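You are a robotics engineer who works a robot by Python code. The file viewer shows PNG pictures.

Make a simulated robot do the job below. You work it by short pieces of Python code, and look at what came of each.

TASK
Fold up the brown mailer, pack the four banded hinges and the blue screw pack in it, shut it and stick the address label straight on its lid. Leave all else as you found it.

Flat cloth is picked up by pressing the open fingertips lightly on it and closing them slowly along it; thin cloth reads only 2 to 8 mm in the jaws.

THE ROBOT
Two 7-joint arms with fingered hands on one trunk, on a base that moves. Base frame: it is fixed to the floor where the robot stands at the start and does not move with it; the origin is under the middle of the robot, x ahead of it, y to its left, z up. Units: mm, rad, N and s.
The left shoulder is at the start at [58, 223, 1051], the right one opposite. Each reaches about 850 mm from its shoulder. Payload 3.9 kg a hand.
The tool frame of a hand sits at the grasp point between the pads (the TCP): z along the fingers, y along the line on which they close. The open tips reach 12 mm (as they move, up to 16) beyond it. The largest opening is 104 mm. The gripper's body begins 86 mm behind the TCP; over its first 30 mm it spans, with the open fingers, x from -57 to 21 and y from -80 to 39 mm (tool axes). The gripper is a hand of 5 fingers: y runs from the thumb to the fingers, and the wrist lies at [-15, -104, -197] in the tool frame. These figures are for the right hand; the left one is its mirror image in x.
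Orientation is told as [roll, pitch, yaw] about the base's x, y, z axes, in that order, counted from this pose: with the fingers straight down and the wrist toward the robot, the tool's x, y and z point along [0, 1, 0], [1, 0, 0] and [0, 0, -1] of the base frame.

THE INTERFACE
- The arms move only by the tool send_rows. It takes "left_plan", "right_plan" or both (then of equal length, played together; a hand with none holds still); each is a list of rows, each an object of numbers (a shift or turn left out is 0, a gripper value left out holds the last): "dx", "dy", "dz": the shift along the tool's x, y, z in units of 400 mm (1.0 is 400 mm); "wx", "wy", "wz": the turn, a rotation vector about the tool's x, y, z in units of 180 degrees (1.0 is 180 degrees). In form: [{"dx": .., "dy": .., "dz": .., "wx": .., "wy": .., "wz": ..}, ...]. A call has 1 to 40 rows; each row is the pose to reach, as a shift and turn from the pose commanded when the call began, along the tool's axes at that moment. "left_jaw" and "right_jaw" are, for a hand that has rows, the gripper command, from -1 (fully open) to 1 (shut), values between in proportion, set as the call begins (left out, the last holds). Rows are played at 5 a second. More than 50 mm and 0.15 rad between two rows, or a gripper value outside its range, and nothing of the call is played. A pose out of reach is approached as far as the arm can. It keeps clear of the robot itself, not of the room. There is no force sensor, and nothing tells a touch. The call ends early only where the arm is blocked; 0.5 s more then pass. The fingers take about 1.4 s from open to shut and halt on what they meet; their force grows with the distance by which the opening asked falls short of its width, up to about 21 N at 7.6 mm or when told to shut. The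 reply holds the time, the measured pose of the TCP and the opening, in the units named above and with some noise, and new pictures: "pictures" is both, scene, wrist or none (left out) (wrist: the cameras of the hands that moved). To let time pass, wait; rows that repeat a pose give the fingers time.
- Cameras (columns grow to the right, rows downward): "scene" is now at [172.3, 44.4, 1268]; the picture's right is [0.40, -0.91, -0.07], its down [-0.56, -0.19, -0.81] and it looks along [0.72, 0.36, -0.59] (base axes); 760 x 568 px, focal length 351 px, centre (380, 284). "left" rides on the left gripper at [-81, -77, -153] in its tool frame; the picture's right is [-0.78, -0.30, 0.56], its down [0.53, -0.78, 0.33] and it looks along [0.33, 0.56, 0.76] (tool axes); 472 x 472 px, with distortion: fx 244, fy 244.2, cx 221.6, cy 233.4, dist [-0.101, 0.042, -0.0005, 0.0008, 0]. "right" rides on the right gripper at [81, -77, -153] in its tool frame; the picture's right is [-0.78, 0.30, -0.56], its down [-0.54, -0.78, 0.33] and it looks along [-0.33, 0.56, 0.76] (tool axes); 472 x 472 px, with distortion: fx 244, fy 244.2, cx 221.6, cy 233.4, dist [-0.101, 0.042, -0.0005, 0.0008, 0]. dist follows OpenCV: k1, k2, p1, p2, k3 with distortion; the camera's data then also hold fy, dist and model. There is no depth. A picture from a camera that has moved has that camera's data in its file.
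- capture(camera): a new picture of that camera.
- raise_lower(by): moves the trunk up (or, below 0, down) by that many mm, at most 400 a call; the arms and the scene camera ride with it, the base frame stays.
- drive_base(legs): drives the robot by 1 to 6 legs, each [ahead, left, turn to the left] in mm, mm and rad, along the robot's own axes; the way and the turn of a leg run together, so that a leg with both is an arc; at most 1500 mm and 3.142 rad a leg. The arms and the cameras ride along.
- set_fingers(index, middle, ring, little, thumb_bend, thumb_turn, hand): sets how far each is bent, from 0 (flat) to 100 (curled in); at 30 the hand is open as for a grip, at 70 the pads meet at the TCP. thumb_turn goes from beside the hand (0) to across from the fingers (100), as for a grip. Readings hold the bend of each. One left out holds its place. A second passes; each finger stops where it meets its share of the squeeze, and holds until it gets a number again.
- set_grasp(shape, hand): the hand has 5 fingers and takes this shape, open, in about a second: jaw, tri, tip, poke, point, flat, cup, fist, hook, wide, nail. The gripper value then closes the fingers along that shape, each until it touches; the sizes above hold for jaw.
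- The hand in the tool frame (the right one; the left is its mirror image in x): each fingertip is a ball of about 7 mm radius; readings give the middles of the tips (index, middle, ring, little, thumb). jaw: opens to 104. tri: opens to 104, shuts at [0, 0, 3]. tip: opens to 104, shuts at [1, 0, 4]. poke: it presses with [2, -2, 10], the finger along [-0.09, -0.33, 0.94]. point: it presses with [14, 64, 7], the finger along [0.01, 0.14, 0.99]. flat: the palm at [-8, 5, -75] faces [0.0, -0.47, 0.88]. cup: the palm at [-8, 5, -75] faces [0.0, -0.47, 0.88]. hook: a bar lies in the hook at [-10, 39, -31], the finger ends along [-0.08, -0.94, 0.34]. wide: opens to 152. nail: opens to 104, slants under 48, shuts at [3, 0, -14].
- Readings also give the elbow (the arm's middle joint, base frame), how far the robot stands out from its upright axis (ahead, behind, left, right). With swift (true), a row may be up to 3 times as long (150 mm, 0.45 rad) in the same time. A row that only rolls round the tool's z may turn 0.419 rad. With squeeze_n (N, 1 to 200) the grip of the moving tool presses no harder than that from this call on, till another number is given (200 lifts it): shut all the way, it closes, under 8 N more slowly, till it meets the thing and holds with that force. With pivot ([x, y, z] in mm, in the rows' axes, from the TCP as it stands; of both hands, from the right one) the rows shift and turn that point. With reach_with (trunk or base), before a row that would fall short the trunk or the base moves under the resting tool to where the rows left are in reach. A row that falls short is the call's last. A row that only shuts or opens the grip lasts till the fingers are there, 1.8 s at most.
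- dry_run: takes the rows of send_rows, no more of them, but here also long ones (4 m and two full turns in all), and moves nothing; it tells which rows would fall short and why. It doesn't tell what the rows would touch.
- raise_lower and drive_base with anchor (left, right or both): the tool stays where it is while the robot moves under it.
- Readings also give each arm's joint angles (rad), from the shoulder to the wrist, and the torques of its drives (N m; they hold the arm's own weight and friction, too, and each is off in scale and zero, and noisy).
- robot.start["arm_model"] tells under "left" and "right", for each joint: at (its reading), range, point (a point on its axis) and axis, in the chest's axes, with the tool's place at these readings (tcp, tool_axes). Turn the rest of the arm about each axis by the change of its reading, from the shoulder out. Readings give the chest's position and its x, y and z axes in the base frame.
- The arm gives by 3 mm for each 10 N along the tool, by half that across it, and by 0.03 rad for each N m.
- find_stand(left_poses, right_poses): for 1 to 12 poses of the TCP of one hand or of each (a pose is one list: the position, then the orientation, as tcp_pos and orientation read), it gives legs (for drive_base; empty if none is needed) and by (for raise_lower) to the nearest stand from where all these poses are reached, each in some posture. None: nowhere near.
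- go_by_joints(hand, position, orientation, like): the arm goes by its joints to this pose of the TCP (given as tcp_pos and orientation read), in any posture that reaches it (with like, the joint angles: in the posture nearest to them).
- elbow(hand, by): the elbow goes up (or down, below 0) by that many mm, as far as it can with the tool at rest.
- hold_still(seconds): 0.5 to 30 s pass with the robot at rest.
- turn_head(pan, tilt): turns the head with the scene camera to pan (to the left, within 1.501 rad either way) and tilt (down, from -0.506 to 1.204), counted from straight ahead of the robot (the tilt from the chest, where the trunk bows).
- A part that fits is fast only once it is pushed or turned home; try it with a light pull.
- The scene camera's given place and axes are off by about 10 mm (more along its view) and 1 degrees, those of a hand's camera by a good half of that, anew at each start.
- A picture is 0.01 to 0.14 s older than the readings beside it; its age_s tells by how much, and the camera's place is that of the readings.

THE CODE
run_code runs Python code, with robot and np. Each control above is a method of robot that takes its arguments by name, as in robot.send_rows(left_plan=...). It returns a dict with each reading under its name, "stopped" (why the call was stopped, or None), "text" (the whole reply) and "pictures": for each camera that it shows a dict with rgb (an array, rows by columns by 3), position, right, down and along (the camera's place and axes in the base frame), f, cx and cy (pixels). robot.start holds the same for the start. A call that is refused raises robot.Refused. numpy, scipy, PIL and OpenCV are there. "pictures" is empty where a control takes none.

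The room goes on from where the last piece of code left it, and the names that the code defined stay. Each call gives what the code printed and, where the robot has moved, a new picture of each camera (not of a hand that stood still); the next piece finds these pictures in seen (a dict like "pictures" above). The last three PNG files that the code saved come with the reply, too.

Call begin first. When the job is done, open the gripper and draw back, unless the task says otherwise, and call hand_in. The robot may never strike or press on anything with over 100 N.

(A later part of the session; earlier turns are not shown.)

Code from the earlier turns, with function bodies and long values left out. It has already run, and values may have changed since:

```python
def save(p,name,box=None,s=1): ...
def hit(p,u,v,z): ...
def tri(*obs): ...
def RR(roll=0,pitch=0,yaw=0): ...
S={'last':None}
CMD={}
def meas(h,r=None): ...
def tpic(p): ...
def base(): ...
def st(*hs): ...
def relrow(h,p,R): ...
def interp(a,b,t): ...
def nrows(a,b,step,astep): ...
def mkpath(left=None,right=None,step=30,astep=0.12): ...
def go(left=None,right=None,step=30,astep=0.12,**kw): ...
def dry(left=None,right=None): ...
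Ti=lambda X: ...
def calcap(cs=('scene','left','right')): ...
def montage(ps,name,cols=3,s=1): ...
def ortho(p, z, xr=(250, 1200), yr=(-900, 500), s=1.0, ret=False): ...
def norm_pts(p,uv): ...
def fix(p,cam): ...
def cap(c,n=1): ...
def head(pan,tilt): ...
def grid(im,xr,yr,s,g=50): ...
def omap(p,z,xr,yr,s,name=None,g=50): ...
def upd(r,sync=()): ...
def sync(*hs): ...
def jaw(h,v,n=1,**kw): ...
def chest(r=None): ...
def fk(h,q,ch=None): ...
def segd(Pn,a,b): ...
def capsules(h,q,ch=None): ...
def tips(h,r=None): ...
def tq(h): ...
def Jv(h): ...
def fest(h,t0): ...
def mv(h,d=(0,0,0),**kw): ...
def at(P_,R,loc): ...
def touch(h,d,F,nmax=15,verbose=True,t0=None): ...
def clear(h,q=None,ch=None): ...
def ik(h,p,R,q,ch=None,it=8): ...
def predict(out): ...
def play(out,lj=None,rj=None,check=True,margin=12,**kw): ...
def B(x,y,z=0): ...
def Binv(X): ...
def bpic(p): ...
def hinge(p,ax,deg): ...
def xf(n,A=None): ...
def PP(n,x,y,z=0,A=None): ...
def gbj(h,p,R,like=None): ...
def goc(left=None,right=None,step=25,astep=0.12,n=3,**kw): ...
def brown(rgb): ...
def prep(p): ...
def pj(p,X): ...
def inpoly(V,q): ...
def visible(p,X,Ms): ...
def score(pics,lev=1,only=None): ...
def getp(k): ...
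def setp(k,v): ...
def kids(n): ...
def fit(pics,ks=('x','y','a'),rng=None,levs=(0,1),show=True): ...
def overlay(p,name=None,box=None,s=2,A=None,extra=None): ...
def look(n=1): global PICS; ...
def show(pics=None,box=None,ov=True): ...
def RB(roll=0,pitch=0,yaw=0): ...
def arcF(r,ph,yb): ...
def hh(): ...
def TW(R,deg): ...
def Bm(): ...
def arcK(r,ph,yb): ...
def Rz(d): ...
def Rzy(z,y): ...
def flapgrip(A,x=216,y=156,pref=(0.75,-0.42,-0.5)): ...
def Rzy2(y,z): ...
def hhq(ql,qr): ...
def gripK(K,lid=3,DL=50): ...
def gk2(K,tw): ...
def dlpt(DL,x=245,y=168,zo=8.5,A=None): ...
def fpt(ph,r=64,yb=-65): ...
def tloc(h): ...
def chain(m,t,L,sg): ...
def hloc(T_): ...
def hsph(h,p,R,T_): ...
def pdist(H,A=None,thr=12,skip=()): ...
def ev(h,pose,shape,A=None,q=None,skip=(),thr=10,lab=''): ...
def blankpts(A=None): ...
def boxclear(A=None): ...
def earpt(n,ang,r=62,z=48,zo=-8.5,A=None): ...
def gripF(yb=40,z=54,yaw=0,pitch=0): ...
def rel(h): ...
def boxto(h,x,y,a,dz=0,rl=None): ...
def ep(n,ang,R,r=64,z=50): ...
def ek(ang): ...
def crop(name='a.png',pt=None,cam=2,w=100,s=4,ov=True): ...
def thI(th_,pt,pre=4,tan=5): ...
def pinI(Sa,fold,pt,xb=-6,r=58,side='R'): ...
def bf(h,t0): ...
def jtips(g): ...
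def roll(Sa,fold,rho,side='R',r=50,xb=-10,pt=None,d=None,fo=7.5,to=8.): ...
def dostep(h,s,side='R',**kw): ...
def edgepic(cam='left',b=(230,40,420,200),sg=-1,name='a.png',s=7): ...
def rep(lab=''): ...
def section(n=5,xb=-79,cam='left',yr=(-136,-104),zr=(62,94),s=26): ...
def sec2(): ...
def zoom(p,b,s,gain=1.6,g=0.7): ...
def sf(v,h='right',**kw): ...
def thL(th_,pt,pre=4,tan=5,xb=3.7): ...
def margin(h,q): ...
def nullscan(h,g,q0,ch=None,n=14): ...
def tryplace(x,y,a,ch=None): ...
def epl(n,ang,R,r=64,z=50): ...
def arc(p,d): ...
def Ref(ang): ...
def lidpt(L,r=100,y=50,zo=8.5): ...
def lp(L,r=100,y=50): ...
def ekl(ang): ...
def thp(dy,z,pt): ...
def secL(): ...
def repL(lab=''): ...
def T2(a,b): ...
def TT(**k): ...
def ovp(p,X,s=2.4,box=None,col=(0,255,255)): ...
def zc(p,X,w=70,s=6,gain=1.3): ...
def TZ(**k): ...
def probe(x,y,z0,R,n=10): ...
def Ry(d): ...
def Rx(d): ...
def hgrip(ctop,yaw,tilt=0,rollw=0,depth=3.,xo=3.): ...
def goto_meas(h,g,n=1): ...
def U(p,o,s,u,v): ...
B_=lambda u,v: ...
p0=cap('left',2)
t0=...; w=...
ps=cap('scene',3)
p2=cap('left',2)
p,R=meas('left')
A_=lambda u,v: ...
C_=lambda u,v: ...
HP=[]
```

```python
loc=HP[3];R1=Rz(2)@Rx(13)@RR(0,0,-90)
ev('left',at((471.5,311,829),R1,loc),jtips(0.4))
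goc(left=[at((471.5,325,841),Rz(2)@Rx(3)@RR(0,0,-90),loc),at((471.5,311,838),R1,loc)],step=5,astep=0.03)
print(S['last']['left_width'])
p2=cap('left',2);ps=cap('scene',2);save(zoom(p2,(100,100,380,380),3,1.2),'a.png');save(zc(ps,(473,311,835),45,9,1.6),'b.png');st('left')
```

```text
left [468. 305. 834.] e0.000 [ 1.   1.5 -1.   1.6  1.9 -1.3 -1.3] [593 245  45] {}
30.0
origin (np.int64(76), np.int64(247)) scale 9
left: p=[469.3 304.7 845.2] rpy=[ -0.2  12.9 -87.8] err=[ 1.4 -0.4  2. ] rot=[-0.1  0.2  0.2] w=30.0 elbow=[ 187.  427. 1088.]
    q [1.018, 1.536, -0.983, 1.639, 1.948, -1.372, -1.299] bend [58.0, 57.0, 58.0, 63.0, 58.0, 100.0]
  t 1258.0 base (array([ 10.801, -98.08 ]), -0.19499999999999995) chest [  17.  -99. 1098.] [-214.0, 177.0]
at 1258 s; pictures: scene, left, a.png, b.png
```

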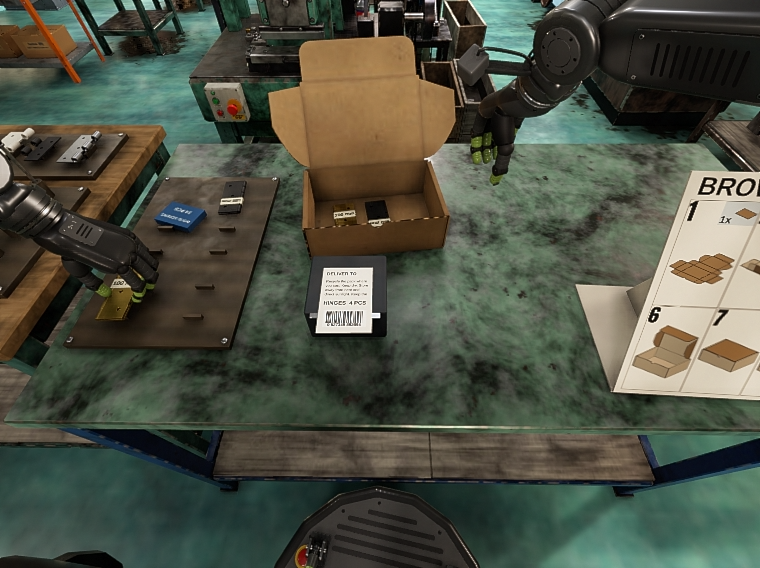

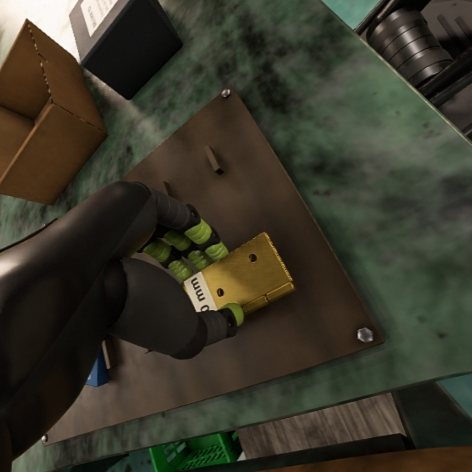

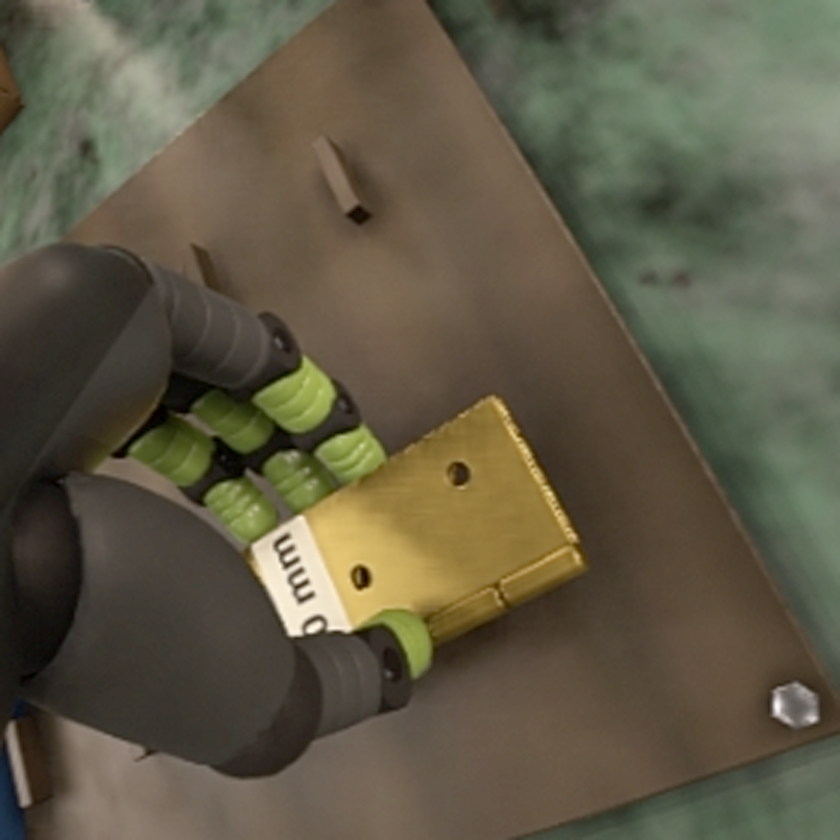

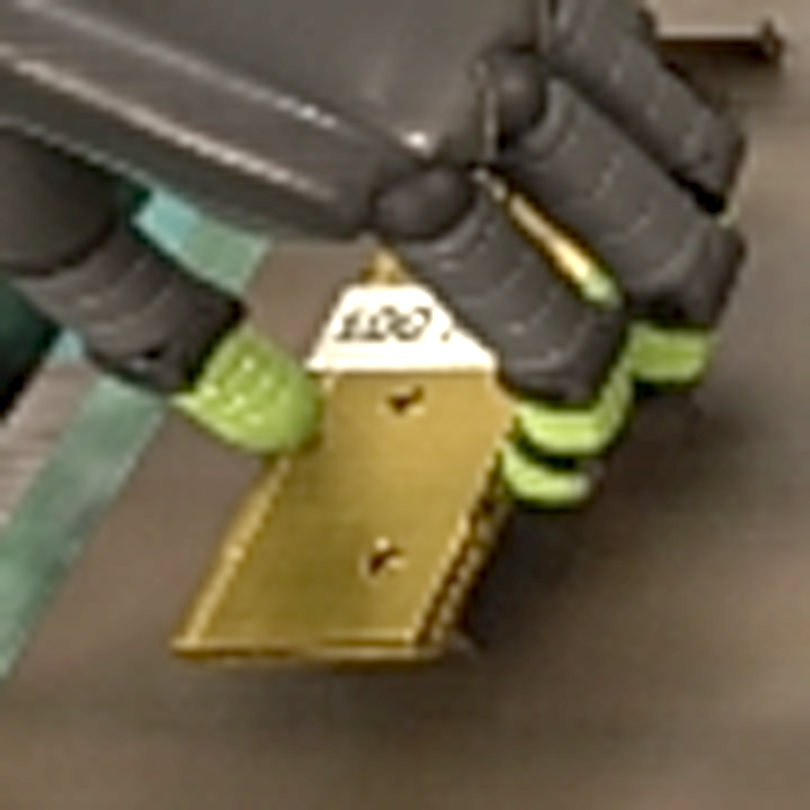

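```python
mv('left',(0,-1,-5),step=3,check=False)
t=touch('left',(0,0,-1.3),2.0,9)
p,R=meas('left');print(p+R@loc)
p2=cap('left',2);save(zoom(p2,(100,100,380,380),3,1.2),'a.png')
```

```text
[467.909 304.078 836.937] [828.9 828.6 831.6 845.3 839.5] [ 0.1 -0.6 -1.7]
  [467.909 304.078 835.637] [827.8 827.5 830.5 844.2 838.4] [-0.2 -0.1 -0.3]
  [467.909 304.078 834.337] [826.2 825.9 828.9 842.7 836.8] [ 0.1 -0.   0.7]
  [467.909 304.078 833.037] [824.4 824.1 827.1 840.9 835. ] [-0.  -0.3  0.7]
  [467.909 304.078 831.737] [824.2 823.9 827.  840.7 835. ] [-0.6  0.6  4.8]
[471.33  308.509 827.753]
at 1261 s; pictures: scene, left, a.png
```

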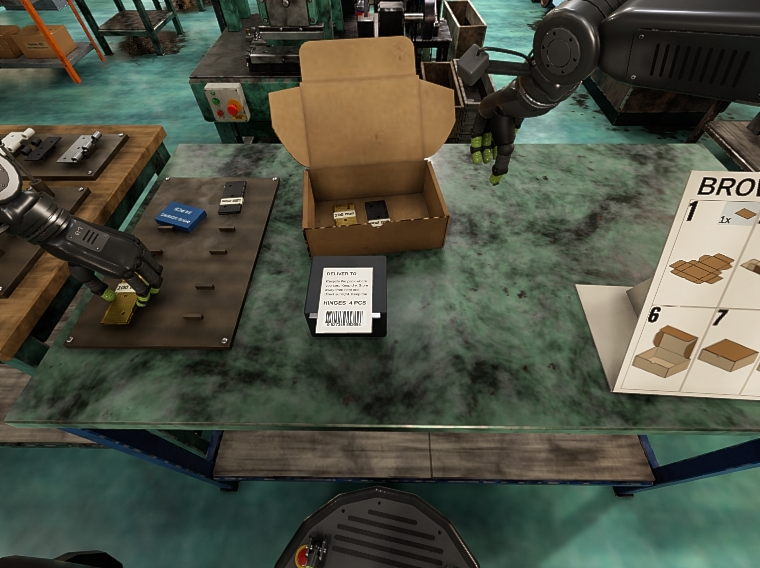

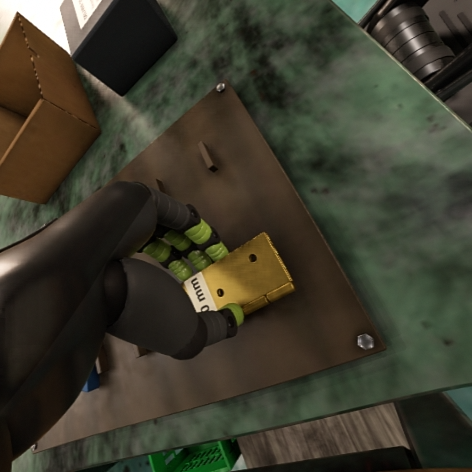

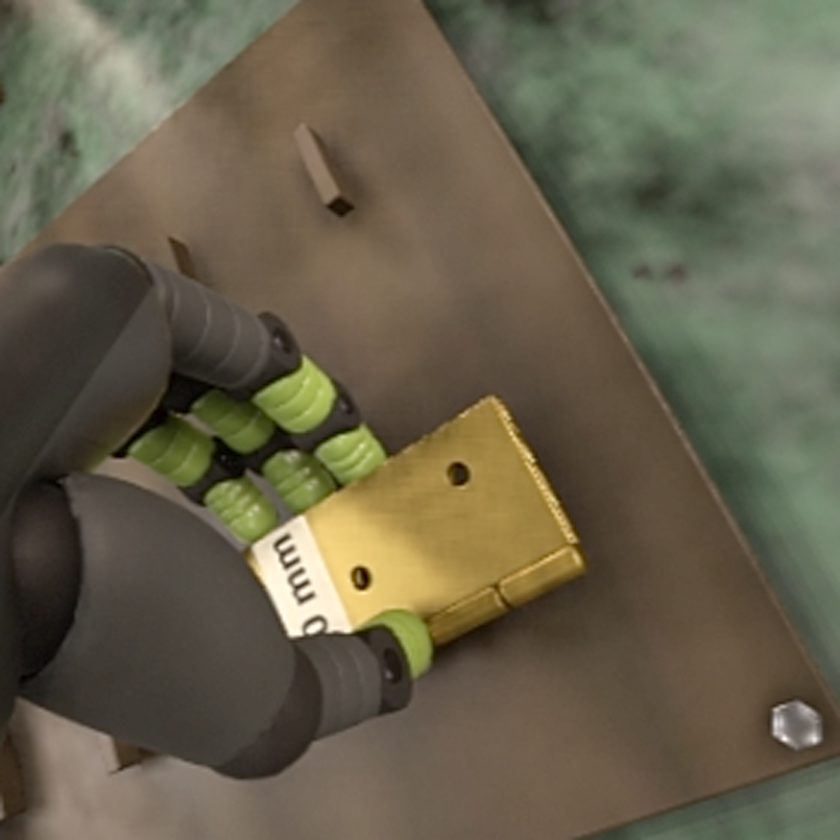

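```python
mv('left',(0,0,1.0),check=False)
print(jaw('left',-0.15,3))
g=hgrip((471.5,308,828),2,0,0,depth=3,xo=3)
go(left=(g[0]+[0,0,8],g[1]),step=5,astep=0.05)
goto_meas('left',g);print(tips('left').round(1))
p0=cap('left',2);ps=cap('scene',2);save(zoom(p0,(100,100,380,380),3,1.2),'a.png');save(zc(ps,(473,311,828),45,9,1.6),'b.png')
for u,v in [(483,380),(570,545),(446,456),(346,562)]: print(hit(p0,100+u/3,100+v/3,828).round(1))
```

```text
59.7
[[462.8 270.4 823. ]
 [479.2 270.7 823.1]
 [496.7 272.1 827.5]
 [511.7 270.4 838.9]
 [465.9 345.8 824.4]]
origin (np.int64(78), np.int64(250)) scale 9
[421.3 286.3 828. ]
[418.4 329.5 828. ]
[436.2 298.6 828. ]
[468.9 310.  828. ]
at 1267 s; pictures: scene, left, a.png, b.png
```

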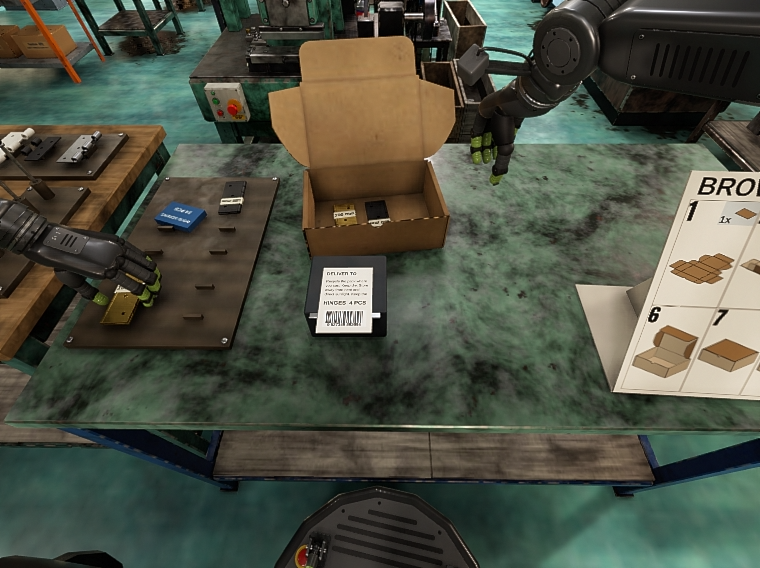

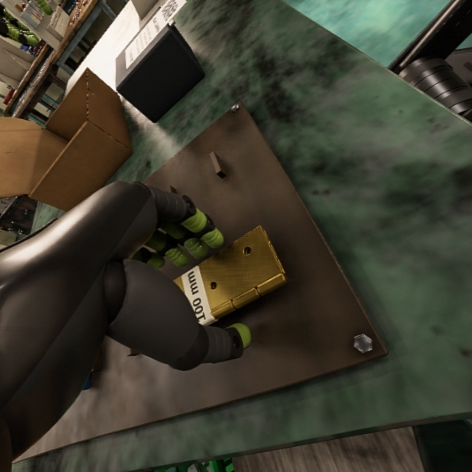

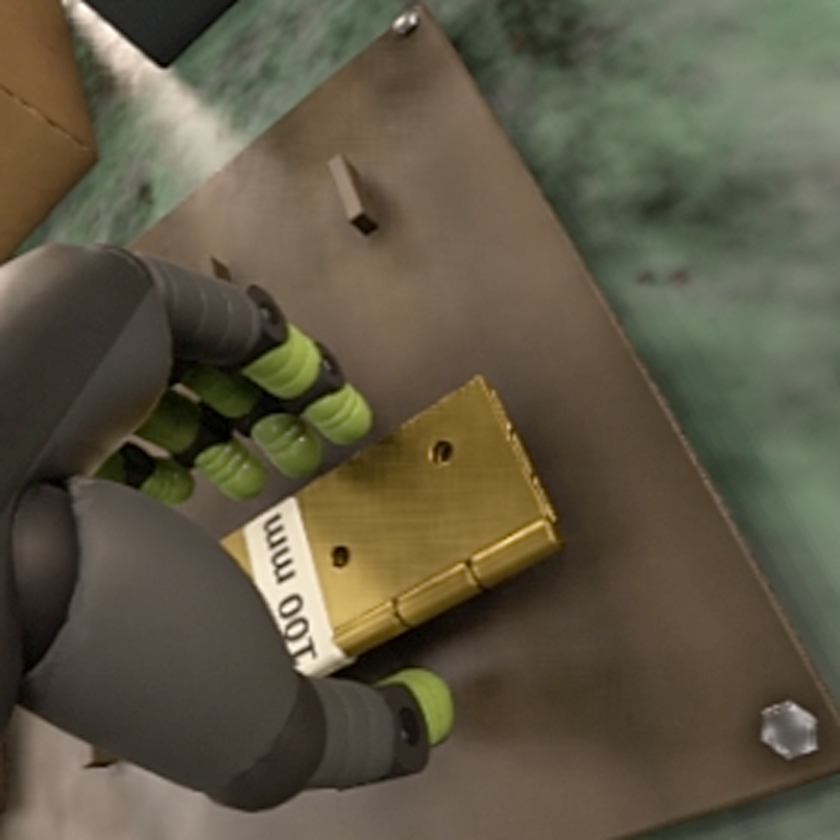

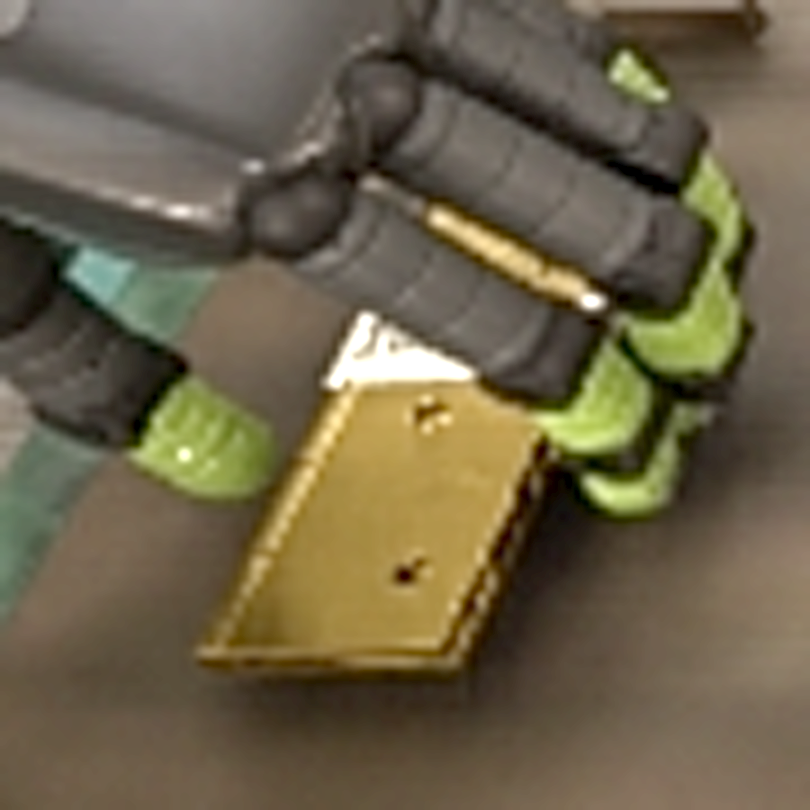

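```python
mv('left',(0,0,1.0),check=False)
w=jaw('left',1,2,squeeze_n=6);print(w,S['last']['left_fingertips'],tips('left')[:,2].round(1))
if w>36:
    w=jaw('left',1,2,squeeze_n=11);print(w,S['last']['left_fingertips']);t0=tq('left')
    if w>35:
        mv('left',(0,0,5),step=3);w=S['last']['left_width'];print(w,fest('left',t0).round(1))
        if w>35: mv('left',(0,0,14),step=5);print(S['last']['left_width'],fest('left',t0).round(1))
p2=cap('left',2);montage([zoom(p0,(100,100,380,380),3,1.2),zoom(p2,(100,100,380,380),3,1.2)],'a.png',2)
```

```text
38.4 [[-6.2, 26.4, 3.6], [10.9, 25.7, 3.5], [26.9, 26.7, 0.3], [43.0, 21.4, -13.0], [0.7, -29.0, 2.6]] [826.2 826.3 829.5 842.8 827.4]
38.4 [[-5.0, 24.3, 4.2], [10.3, 24.9, 4.4], [27.2, 25.2, 0.0], [42.5, 21.2, -11.8], [-0.8, -29.3, 3.1]]
37.7 [ 0.3 -0.2 -3.5]
37.7 [-0.1 -0.1 -1.7]
at 1271 s; pictures: scene, left, a.png
```

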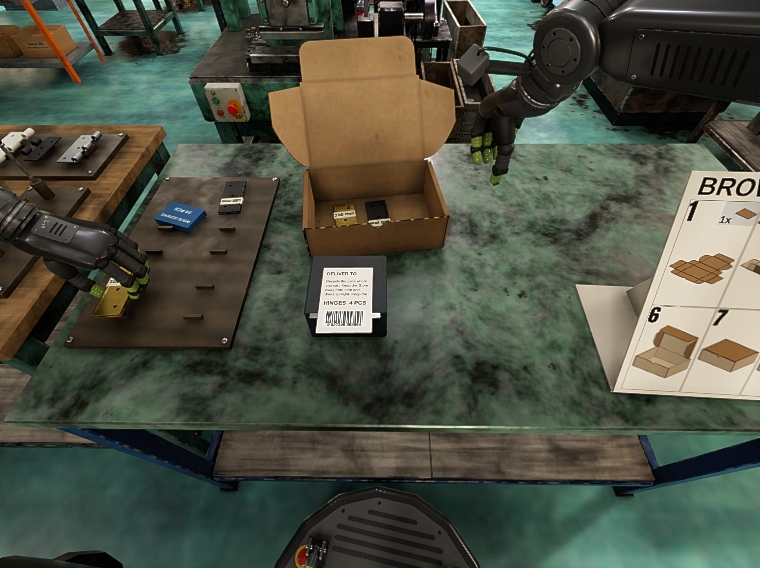

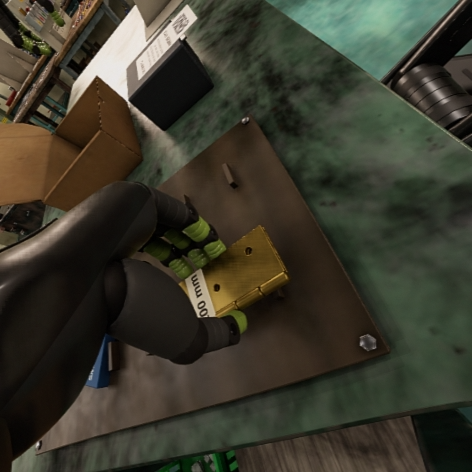

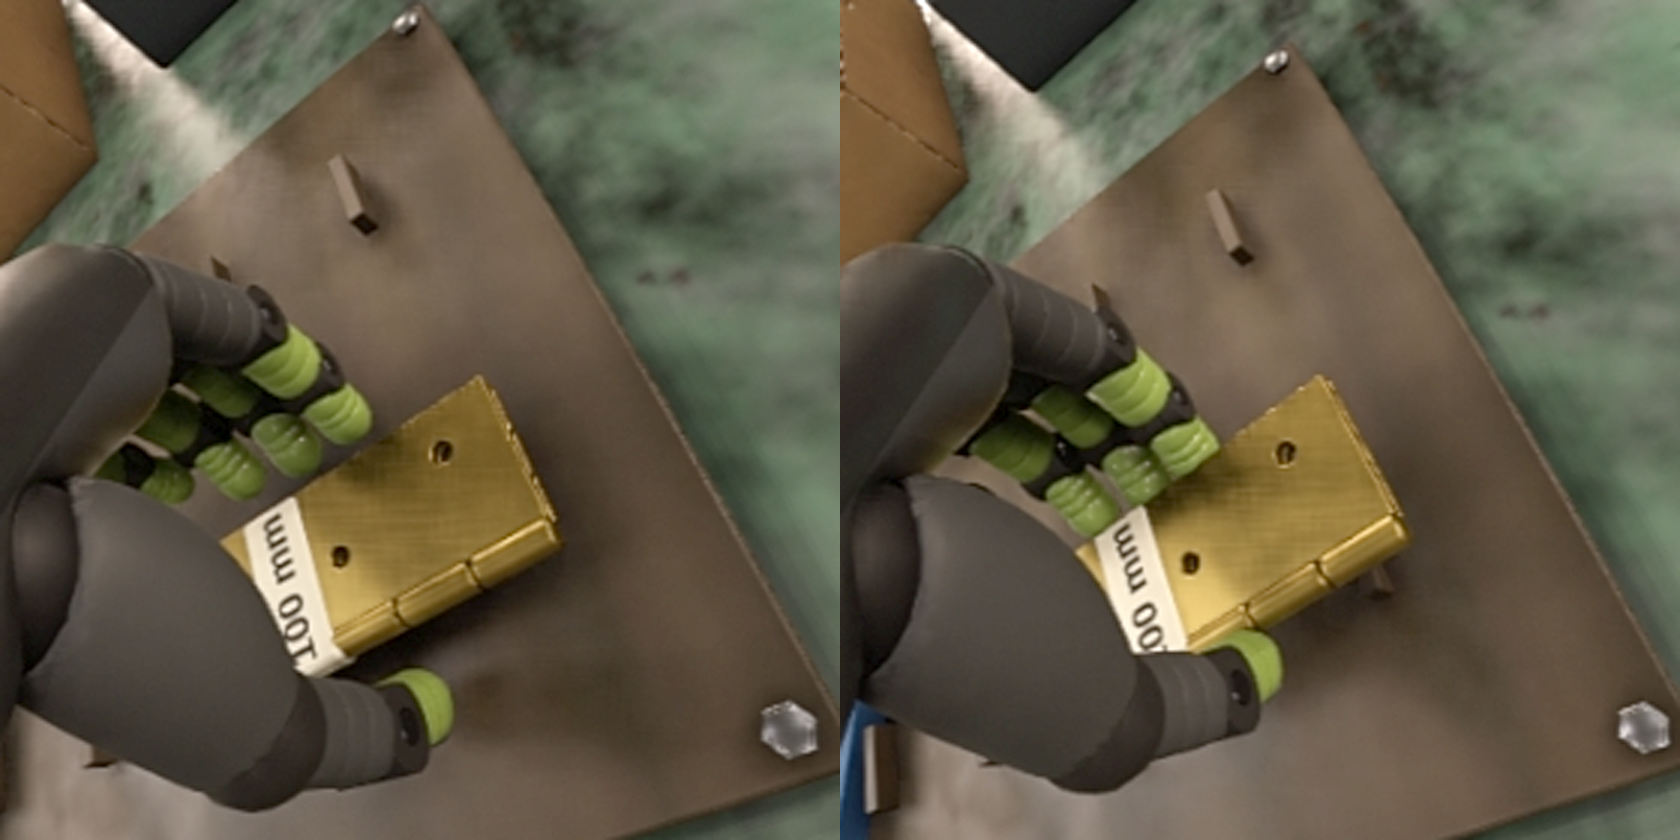

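```python
R=RB(0,0,-90)
goc(left=[(CMD['left'][0]+[0,0,25],None),((540,200,915),R),((600,130,925),R),(B(2,70,125),R),(B(2,54,110),R),(B(3,54,40),R)],step=16,astep=0.06)
print(S['last']['left_width'],Binv(meas('left')[0]))
go(left=(B(4,54,31),R),step=8)
t=touch('left',(0,0,-1.5),2.2,9)
print(Binv(meas('left')[0]),S['last']['left_width'])
look(1);show()
```

```text
35.7 [ 3.179 53.51  39.256]
  [666.295 -38.772 827.944] [823.1 822.5 827.2 838.5 823.4] [ 0.5 -0.6 -0.6]
  [666.295 -38.772 826.444] [823.  822.4 827.1 838.4 823.3] [ 0.3 -0.4 -0.5]
  [666.295 -38.772 824.944] [820.8 820.3 825.  836.4 821.2] [ 0.4 -0.3 -1.2]
  [666.295 -38.772 823.444] [820.1 819.5 824.2 835.5 820.4] [ 0.2 -1.1 -0.8]
  [666.295 -38.772 821.944] [817.4 816.9 821.6 833.  817.8] [ 0.6 -0.7 -1. ]
  [666.295 -38.772 820.444] [816.6 816.1 820.8 832.2 817. ] [ 0.6 -0.8 -0.8]
  [666.295 -38.772 818.944] [816.2 815.7 820.4 831.8 816.6] [ 0.9 -0.9 -0.6]
  [666.295 -38.772 817.444] [815.7 815.4 819.9 831.3 816.1] [ 0.9 -0.4  0.5]
  [666.295 -38.772 815.944] [814.4 814.  818.6 830.  814.6] [ 1.4 -0.5  4.7]
[ 6.38  53.571 19.756] 36.1
at 1291 s; pictures: scene, left, a.png, b.png
```

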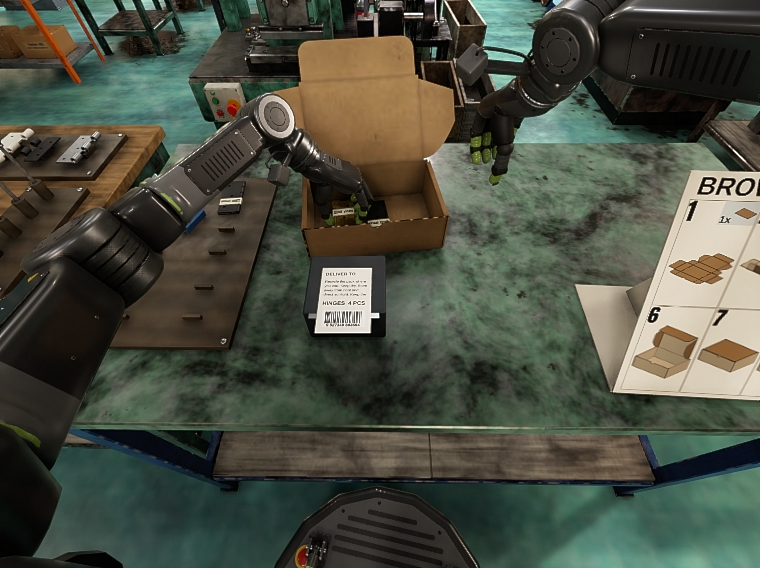

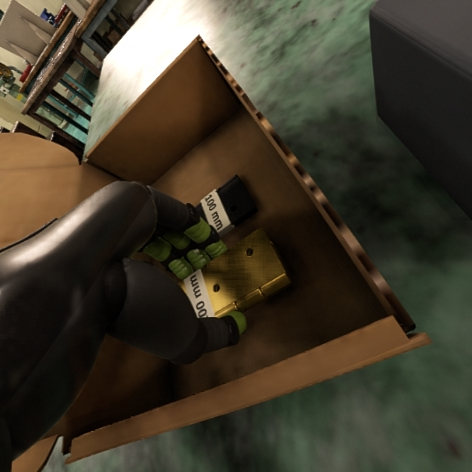

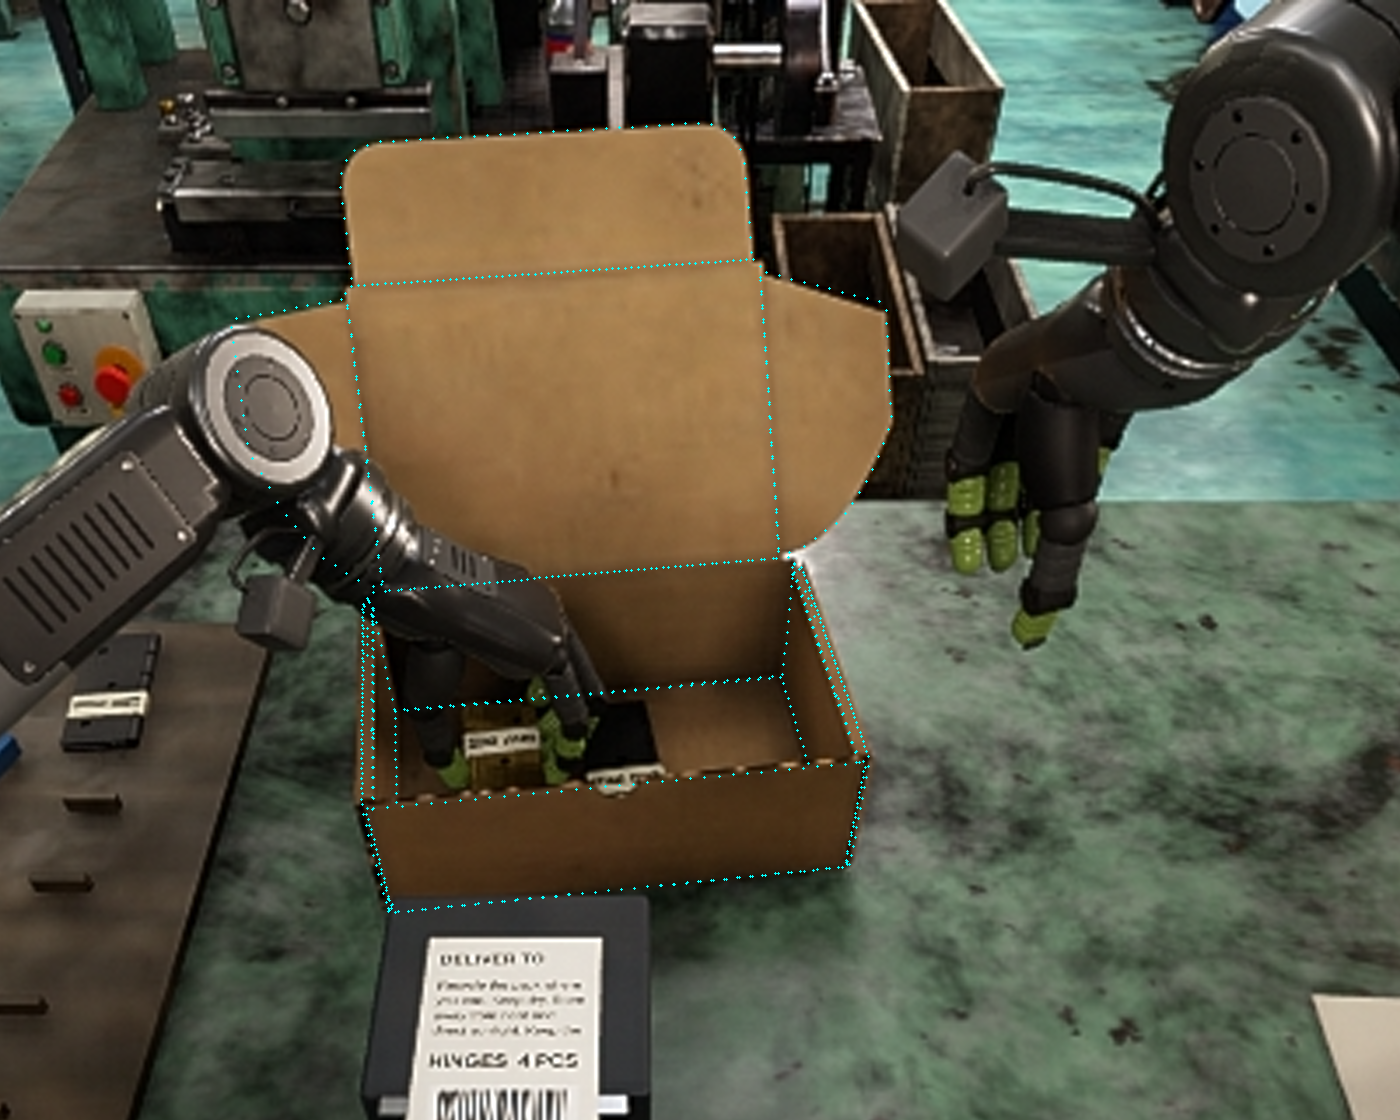

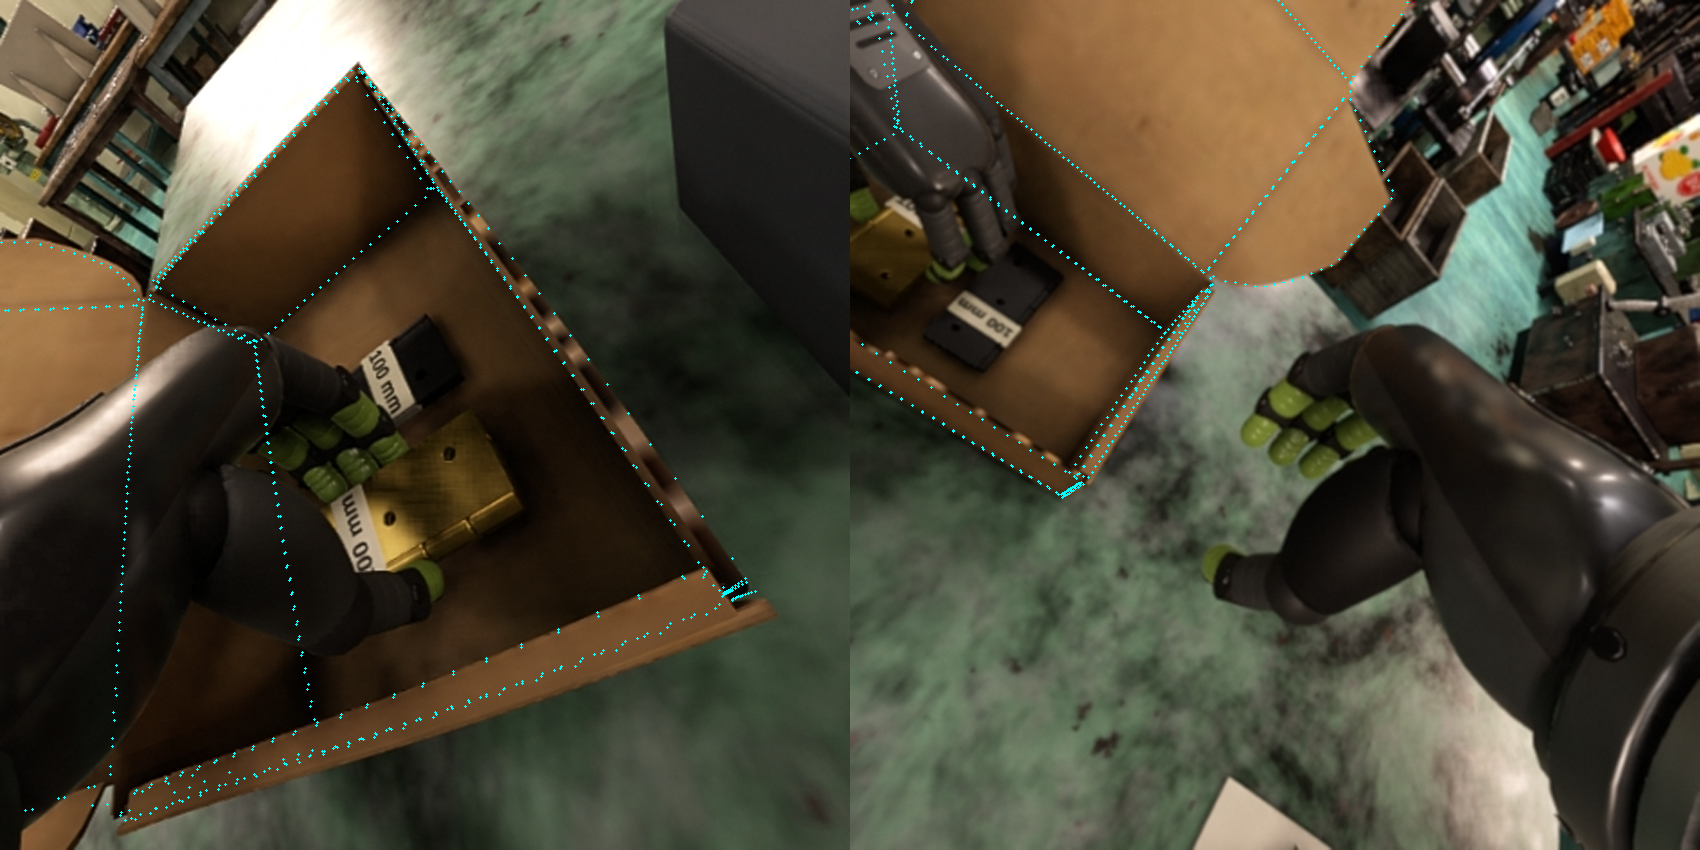

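```python
mv('left',(0,0,2),check=False)
print(jaw('left',0.0,3))
go(left=(B(4,53,50),R),step=10)
p1=cap('left',2)
goc(left=[(B(0,55,125),R),((600,130,935),R),((610,200,900),RR(0,0,-70))],step=25)
save(zoom(p1,(60,60,420,420),2.5,1.5),'c.png')
pa=cap('left',3)
g=hgrip((673,293,826),70.7,0,0,depth=6,xo=5)
q=ev('left',(g[0]+[0,0,60],g[1]),jtips(-0.4));q=ev('left',g,jtips(-0.4),q=q)
dry(left=[(g[0]+[0,0,70],g[1]),g])
```

```text
52.3
 left [671. 288. 884.] e0.000 [ 1.2  1.2 -1.   1.3  1.4 -1.1 -0.1] [593 258  97] {}
 left [671. 288. 824.] e0.000 [ 1.1  1.2 -1.   1.2  1.5 -0.9 -0.2] [593 230  37] {}
every row is in reach
left fingertips at the last pose, as now bent (base frame): [[330.0, 675.0, 820.0], [323.0, 691.0, 820.0], [318.0, 707.0, 823.0], [314.0, 720.0, 836.0], [266.0, 654.0, 821.0]]
at 1301 s; pictures: scene, left, c.png
```

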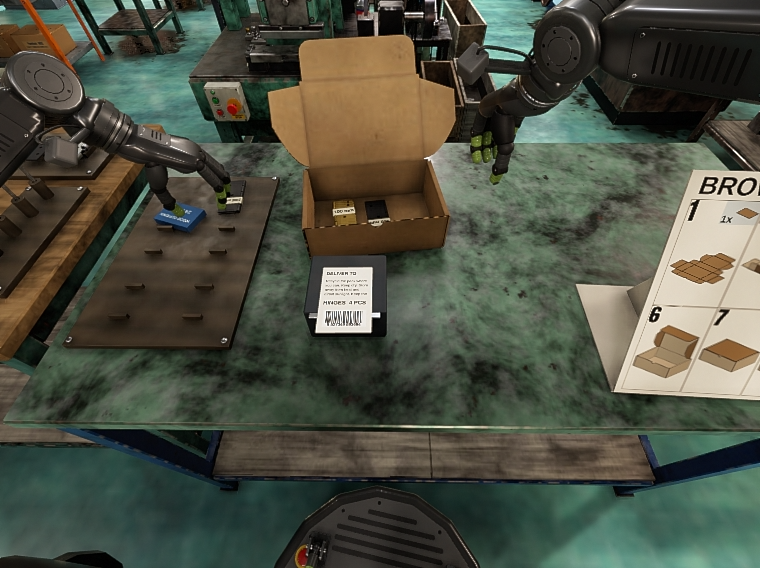

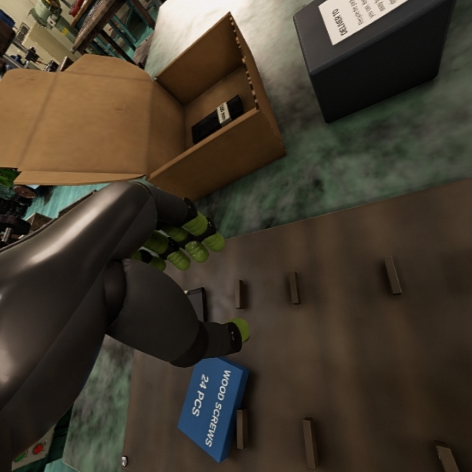

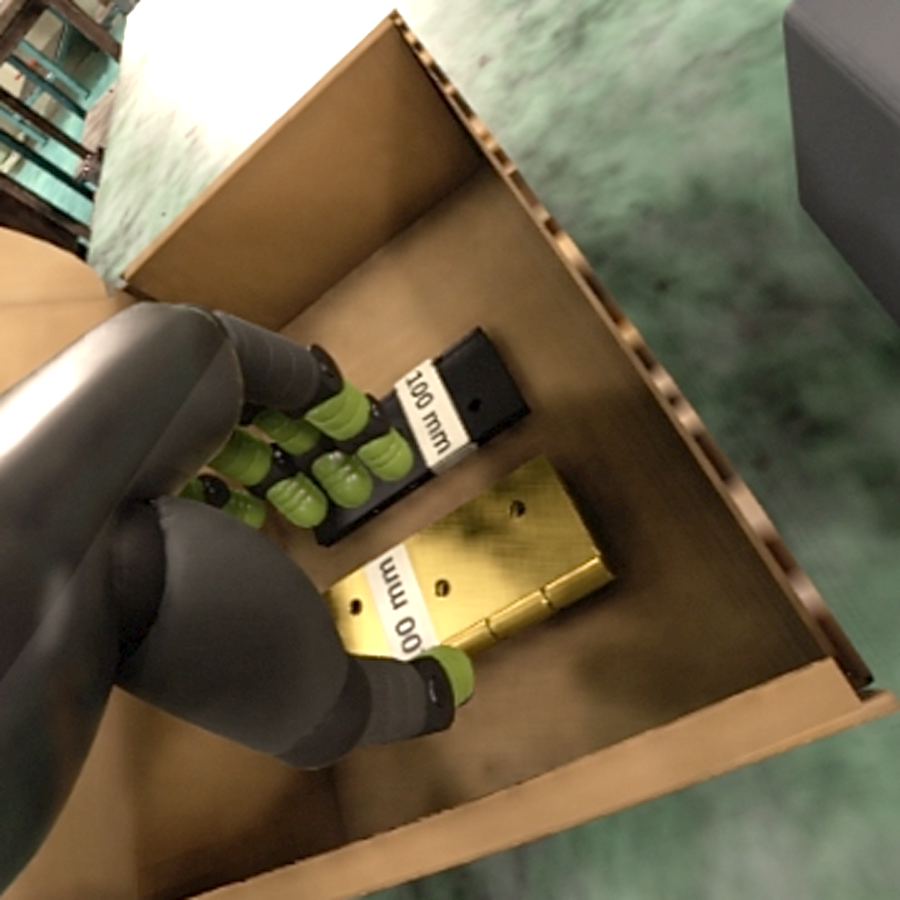

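```python
for yaw,tilt,roll,X in [(5.5,0,0,738),(5.5,-5,0,738),(5.5,-8,0,738),(5.5,-12,0,738),(5.5,0,0,728)]:
    g=hgrip((X,205.5,819.5),yaw,tilt,roll,depth=0,xo=3)
    print(yaw,tilt,roll);ev('left',g,jtips(-0.1));dry(left=[(g[0]+[0,0,50],g[1]),g])
print(S['last']['text'][-900:])
```

```text
5.5 0 0
 left [735. 205. 823.] e0.144 [ 1.5  0.5 -1.   0.1  1.7 -1.6 -1.7] [576 204  45] {}
left hand would fall short: row 1, 2 (row 1: the arm is stretched; short by 37.0 mm and 0.07 rad; the last pose is in reach with the trunk moved by -150.0 mm; with reach_with the robot looks for a place from which the rows are in reach)
left fingertips at the last pose, as now bent (base frame): [[422.0, 623.0, 819.0], [433.0, 636.0, 819.0], [445.0, 648.0, 822.0], [456.0, 657.0, 835.0], [375.0, 672.0, 821.0]]
5.5 -5 0
 left [735. 205. 823.] e0.094 [ 1.5  0.5 -0.9  0.1  1.7 -1.5 -1.8] [576 204  42] {}
left hand would fall short: row 1, 2 (row 1: the arm is stretched; short by 25.0 mm and 0.052 rad; the last pose is in reach with the trunk moved by -100.0 mm; with reach_with the robot looks for a place from which the rows are in reach)
left fingertips at the last pose, as now bent (base frame): [[422.0, 624.0, 819.0], [433.0, 636.0, 820.0], [445.0, 648.0, 824.0], [455.0, 656.0, 839.0], [375.0, 672.0, 820.0]]
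5.5 -8 0
 left [735. 205. 823.] e0.068 [ 1.5  0.5 -0.9  0.1  1.6 -1.5 -1.9] [574 203  41] {}
left hand would fall short: row 1, 2 (row 1: the arm is stretched; short by 16.0 mm and 0.035 rad; the last pose is in reach with the trunk moved by -50.0 mm; with reach_with the robot looks for a place from which the rows are in reach)
left fingertips at the last pose, as now bent (base frame): [[422.0, 624.0, 818.0], [433.0, 636.0, 820.0], [444.0, 648.0, 826.0], [454.0, 655.0, 841.0], [375.0, 672.0, 820.0]]
5.5 -12 0
 left [734. 205. 822.] e0.013 [ 1.5  0.6 -0.9  0.2  1.7 -1.4 -1.8] [582 207  38] {}
left hand would fall short: row 2 (row 2: the arm is stretched; short by 31.0 mm and 0.0 rad; the last pose is in reach with the trunk moved by -150.0 mm; with reach_with the robot looks for a place from which the rows are in reach)
left fingertips at the last pose, as now bent (base frame): [[422.0, 624.0, 817.0], [433.0, 636.0, 821.0], [444.0, 647.0, 827.0], [453.0, 654.0, 843.0], [375.0, 672.0, 820.0]]
5.5 0 0
 left [725. 205. 823.] e0.116 [ 1.5  0.5 -1.   0.1  1.7 -1.6 -1.8] [576 205  43] {}
left hand would fall short: row 1, 2 (row 1: the arm is stretched; short by 28.0 mm and 0.052 rad; the last pose is in reach with the trunk moved by -100.0 mm; with reach_with the robot looks for a place from which the rows are in reach)
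left fingertips at the last pose, as now bent (base frame): [[414.0, 617.0, 819.0], [425.0, 629.0, 819.0], [437.0, 641.0, 822.0], [448.0, 651.0, 835.0], [368.0, 666.0, 821.0]]
ques: [12.62, 5.74, 6.32, 2.27, 0.54, 0.65, 0.13]
left_elbow: [-31.6, 471.1, 1037.5]
right_tcp_pos: [644.7, 220.0, 968.2]
right_orientation: [-0.004, 0.088, 0.919]
right_width: 47.0
right_shape: jaw
right_bend: [52.0, 52.0, 52.0, 52.0, 51.0, 100.0]
right_fingertips: [[6.2, 29.6, 4.0], [-11.0, 30.9, 4.1], [-27.1, 30.5, -0.2], [-41.4, 32.7, -11.9], [-0.3, -31.3, 3.4]]
right_joint angles: [2.131, 0.307, -2.084, 1.265, 1.799, -0.883, 0.562]
right_joint torques: [21.86, -0.22, 4.53, -3.2, -0.27, 0.67, 0.04]
right_elbow: [519.3, -149.7, 1222.8]
left joints allow a turn about the tool's z of: [1.047, -4.014]
trunk travel left (down, up): [-215.0, 177.0]
robot x, y, heading: [74.5, -64.7, 0.551]
stands out: [705.0, 409.0, 582.0, 384.0]
chest position: [79.7, -59.9, 1098.1]
chest axes: [[0.8439, 0.5239, -0.1156], [-0.5277, 0.8495, -0.0018], [0.0972, 0.0625, 0.9933]]
head pan, tilt: [0.201, 0.801]
at 1301 s; pictures: scene
```

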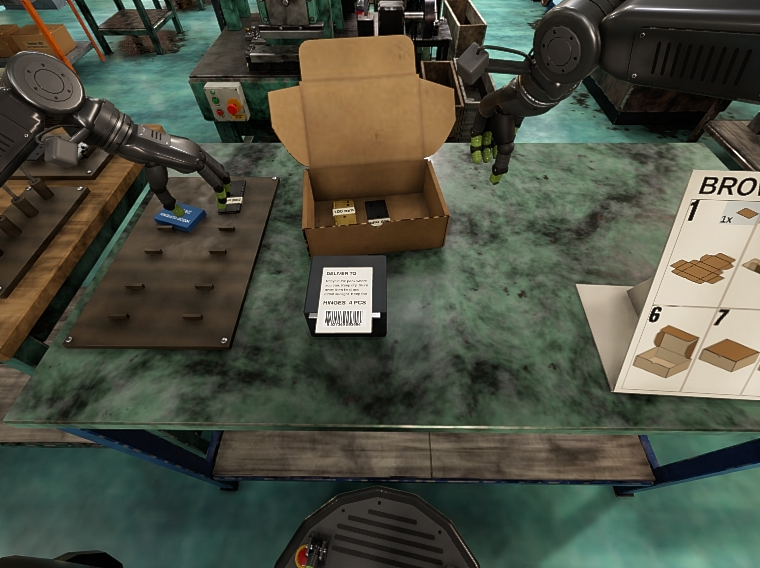

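```python
goc(left=[((610,200,915),RR(0,0,-75))])
r=upd(robot.drive_base(legs=[[-19.4,98.1,0],[0,0,-0.325]],anchor='both'),('left','right'));st();print(clear('left'),clear('right'))
g=hgrip((738,205.5,819.5),5.5,0,0,depth=0,xo=3)
ev('left',g,jtips(-0.1));dry(left=[(g[0]+[0,0,50],g[1]),g])
```

```text
left: p=[609.4 198.1 915.8] rpy=[ -0.1  -0.1 -75.2] err=[0. 0. 0.] rot=[0. 0. 0.] w=52.6 elbow=[ 332.  452. 1101.]
    q [1.08, 1.593, -0.916, 1.66, 2.039, -1.145, -0.812] bend [49.0, 50.0, 50.0, 50.0, 49.0, 100.0]
right: p=[ 622.8 -276.9  967.7] rpy=[ 0.1  5.1 10. ] err=[0. 0. 0.] rot=[0. 0. 0.] w=47.0 elbow=[ 236. -334. 1162.]
    q [1.911, -0.072, -1.854, 0.623, 1.963, -1.026, -0.03] bend [52.0, 52.0, 52.0, 52.0, 51.0, 100.0]
  t 1306.7 base (array([10.476,  3.527]), -0.523) chest [  17.    1. 1099.] [-214.0, 177.0]
[623 213 105] [121 226 212]
 left [735. 205. 823.] e0.001 [ 1.2  1.1 -0.9  0.8  1.9 -1.4 -1.4] [623 259  36] {}
every row is in reach
left fingertips at the last pose, as now bent (base frame): [[422.0, 623.0, 819.0], [433.0, 636.0, 819.0], [445.0, 648.0, 822.0], [456.0, 657.0, 835.0], [375.0, 672.0, 820.0]]
at 1307 s; pictures: scene, left
```

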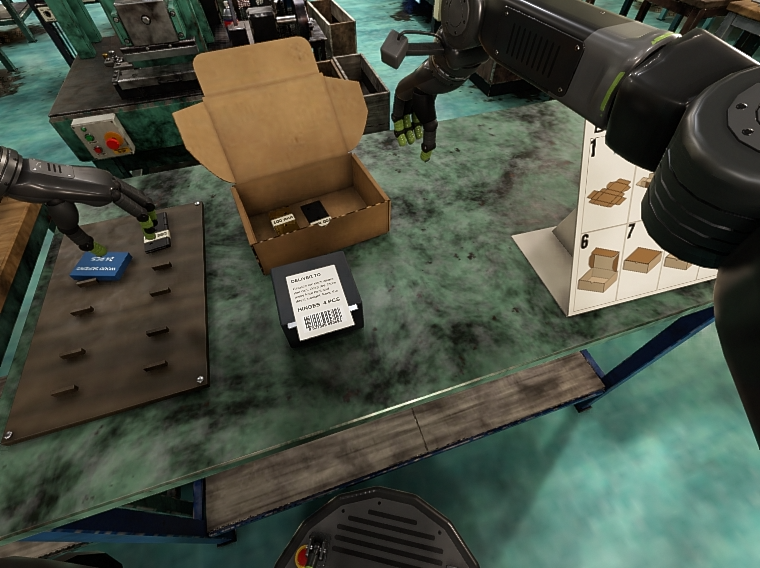

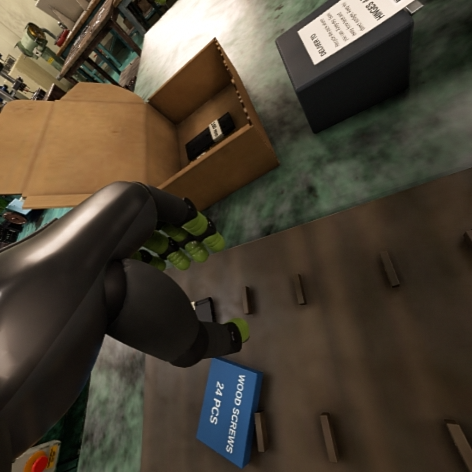

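```python
goc(left=[((715,170,870),RR(0,0,-55))],step=25);pa=cap('left',3)
goc(left=[(g[0]+[0,0,35],g[1])],step=25);pb=cap('left',3);ps=cap('scene',3)
c=(738,205.5,819.5)
montage([zc(pa,c,100,4,2),zc(pb,c,100,4,2)],'a.png',2);save(zc(ps,c,45,9,1.8),'b.png');st('left')
```

```text
origin (np.int64(120), np.int64(229)) scale 4
origin (np.int64(140), np.int64(192)) scale 4
origin (np.int64(109), np.int64(184)) scale 9
left: p=[736.1 205.2 857.9] rpy=[  0.1   0.2 -84.5] err=[ 1.1  0.  -0.3] rot=[ 0.2 -0.   0. ] w=52.6 elbow=[ 437.  337. 1039.]
    q [1.267, 1.072, -0.864, 0.799, 1.813, -1.496, -1.312] bend [49.0, 50.0, 50.0, 50.0, 49.0, 100.0]
  t 1310.7 base (array([10.476,  3.527]), -0.523) chest [  17.   -0. 1098.] [-214.0, 177.0]
at 1311 s; pictures: scene, left, a.png, b.png
```

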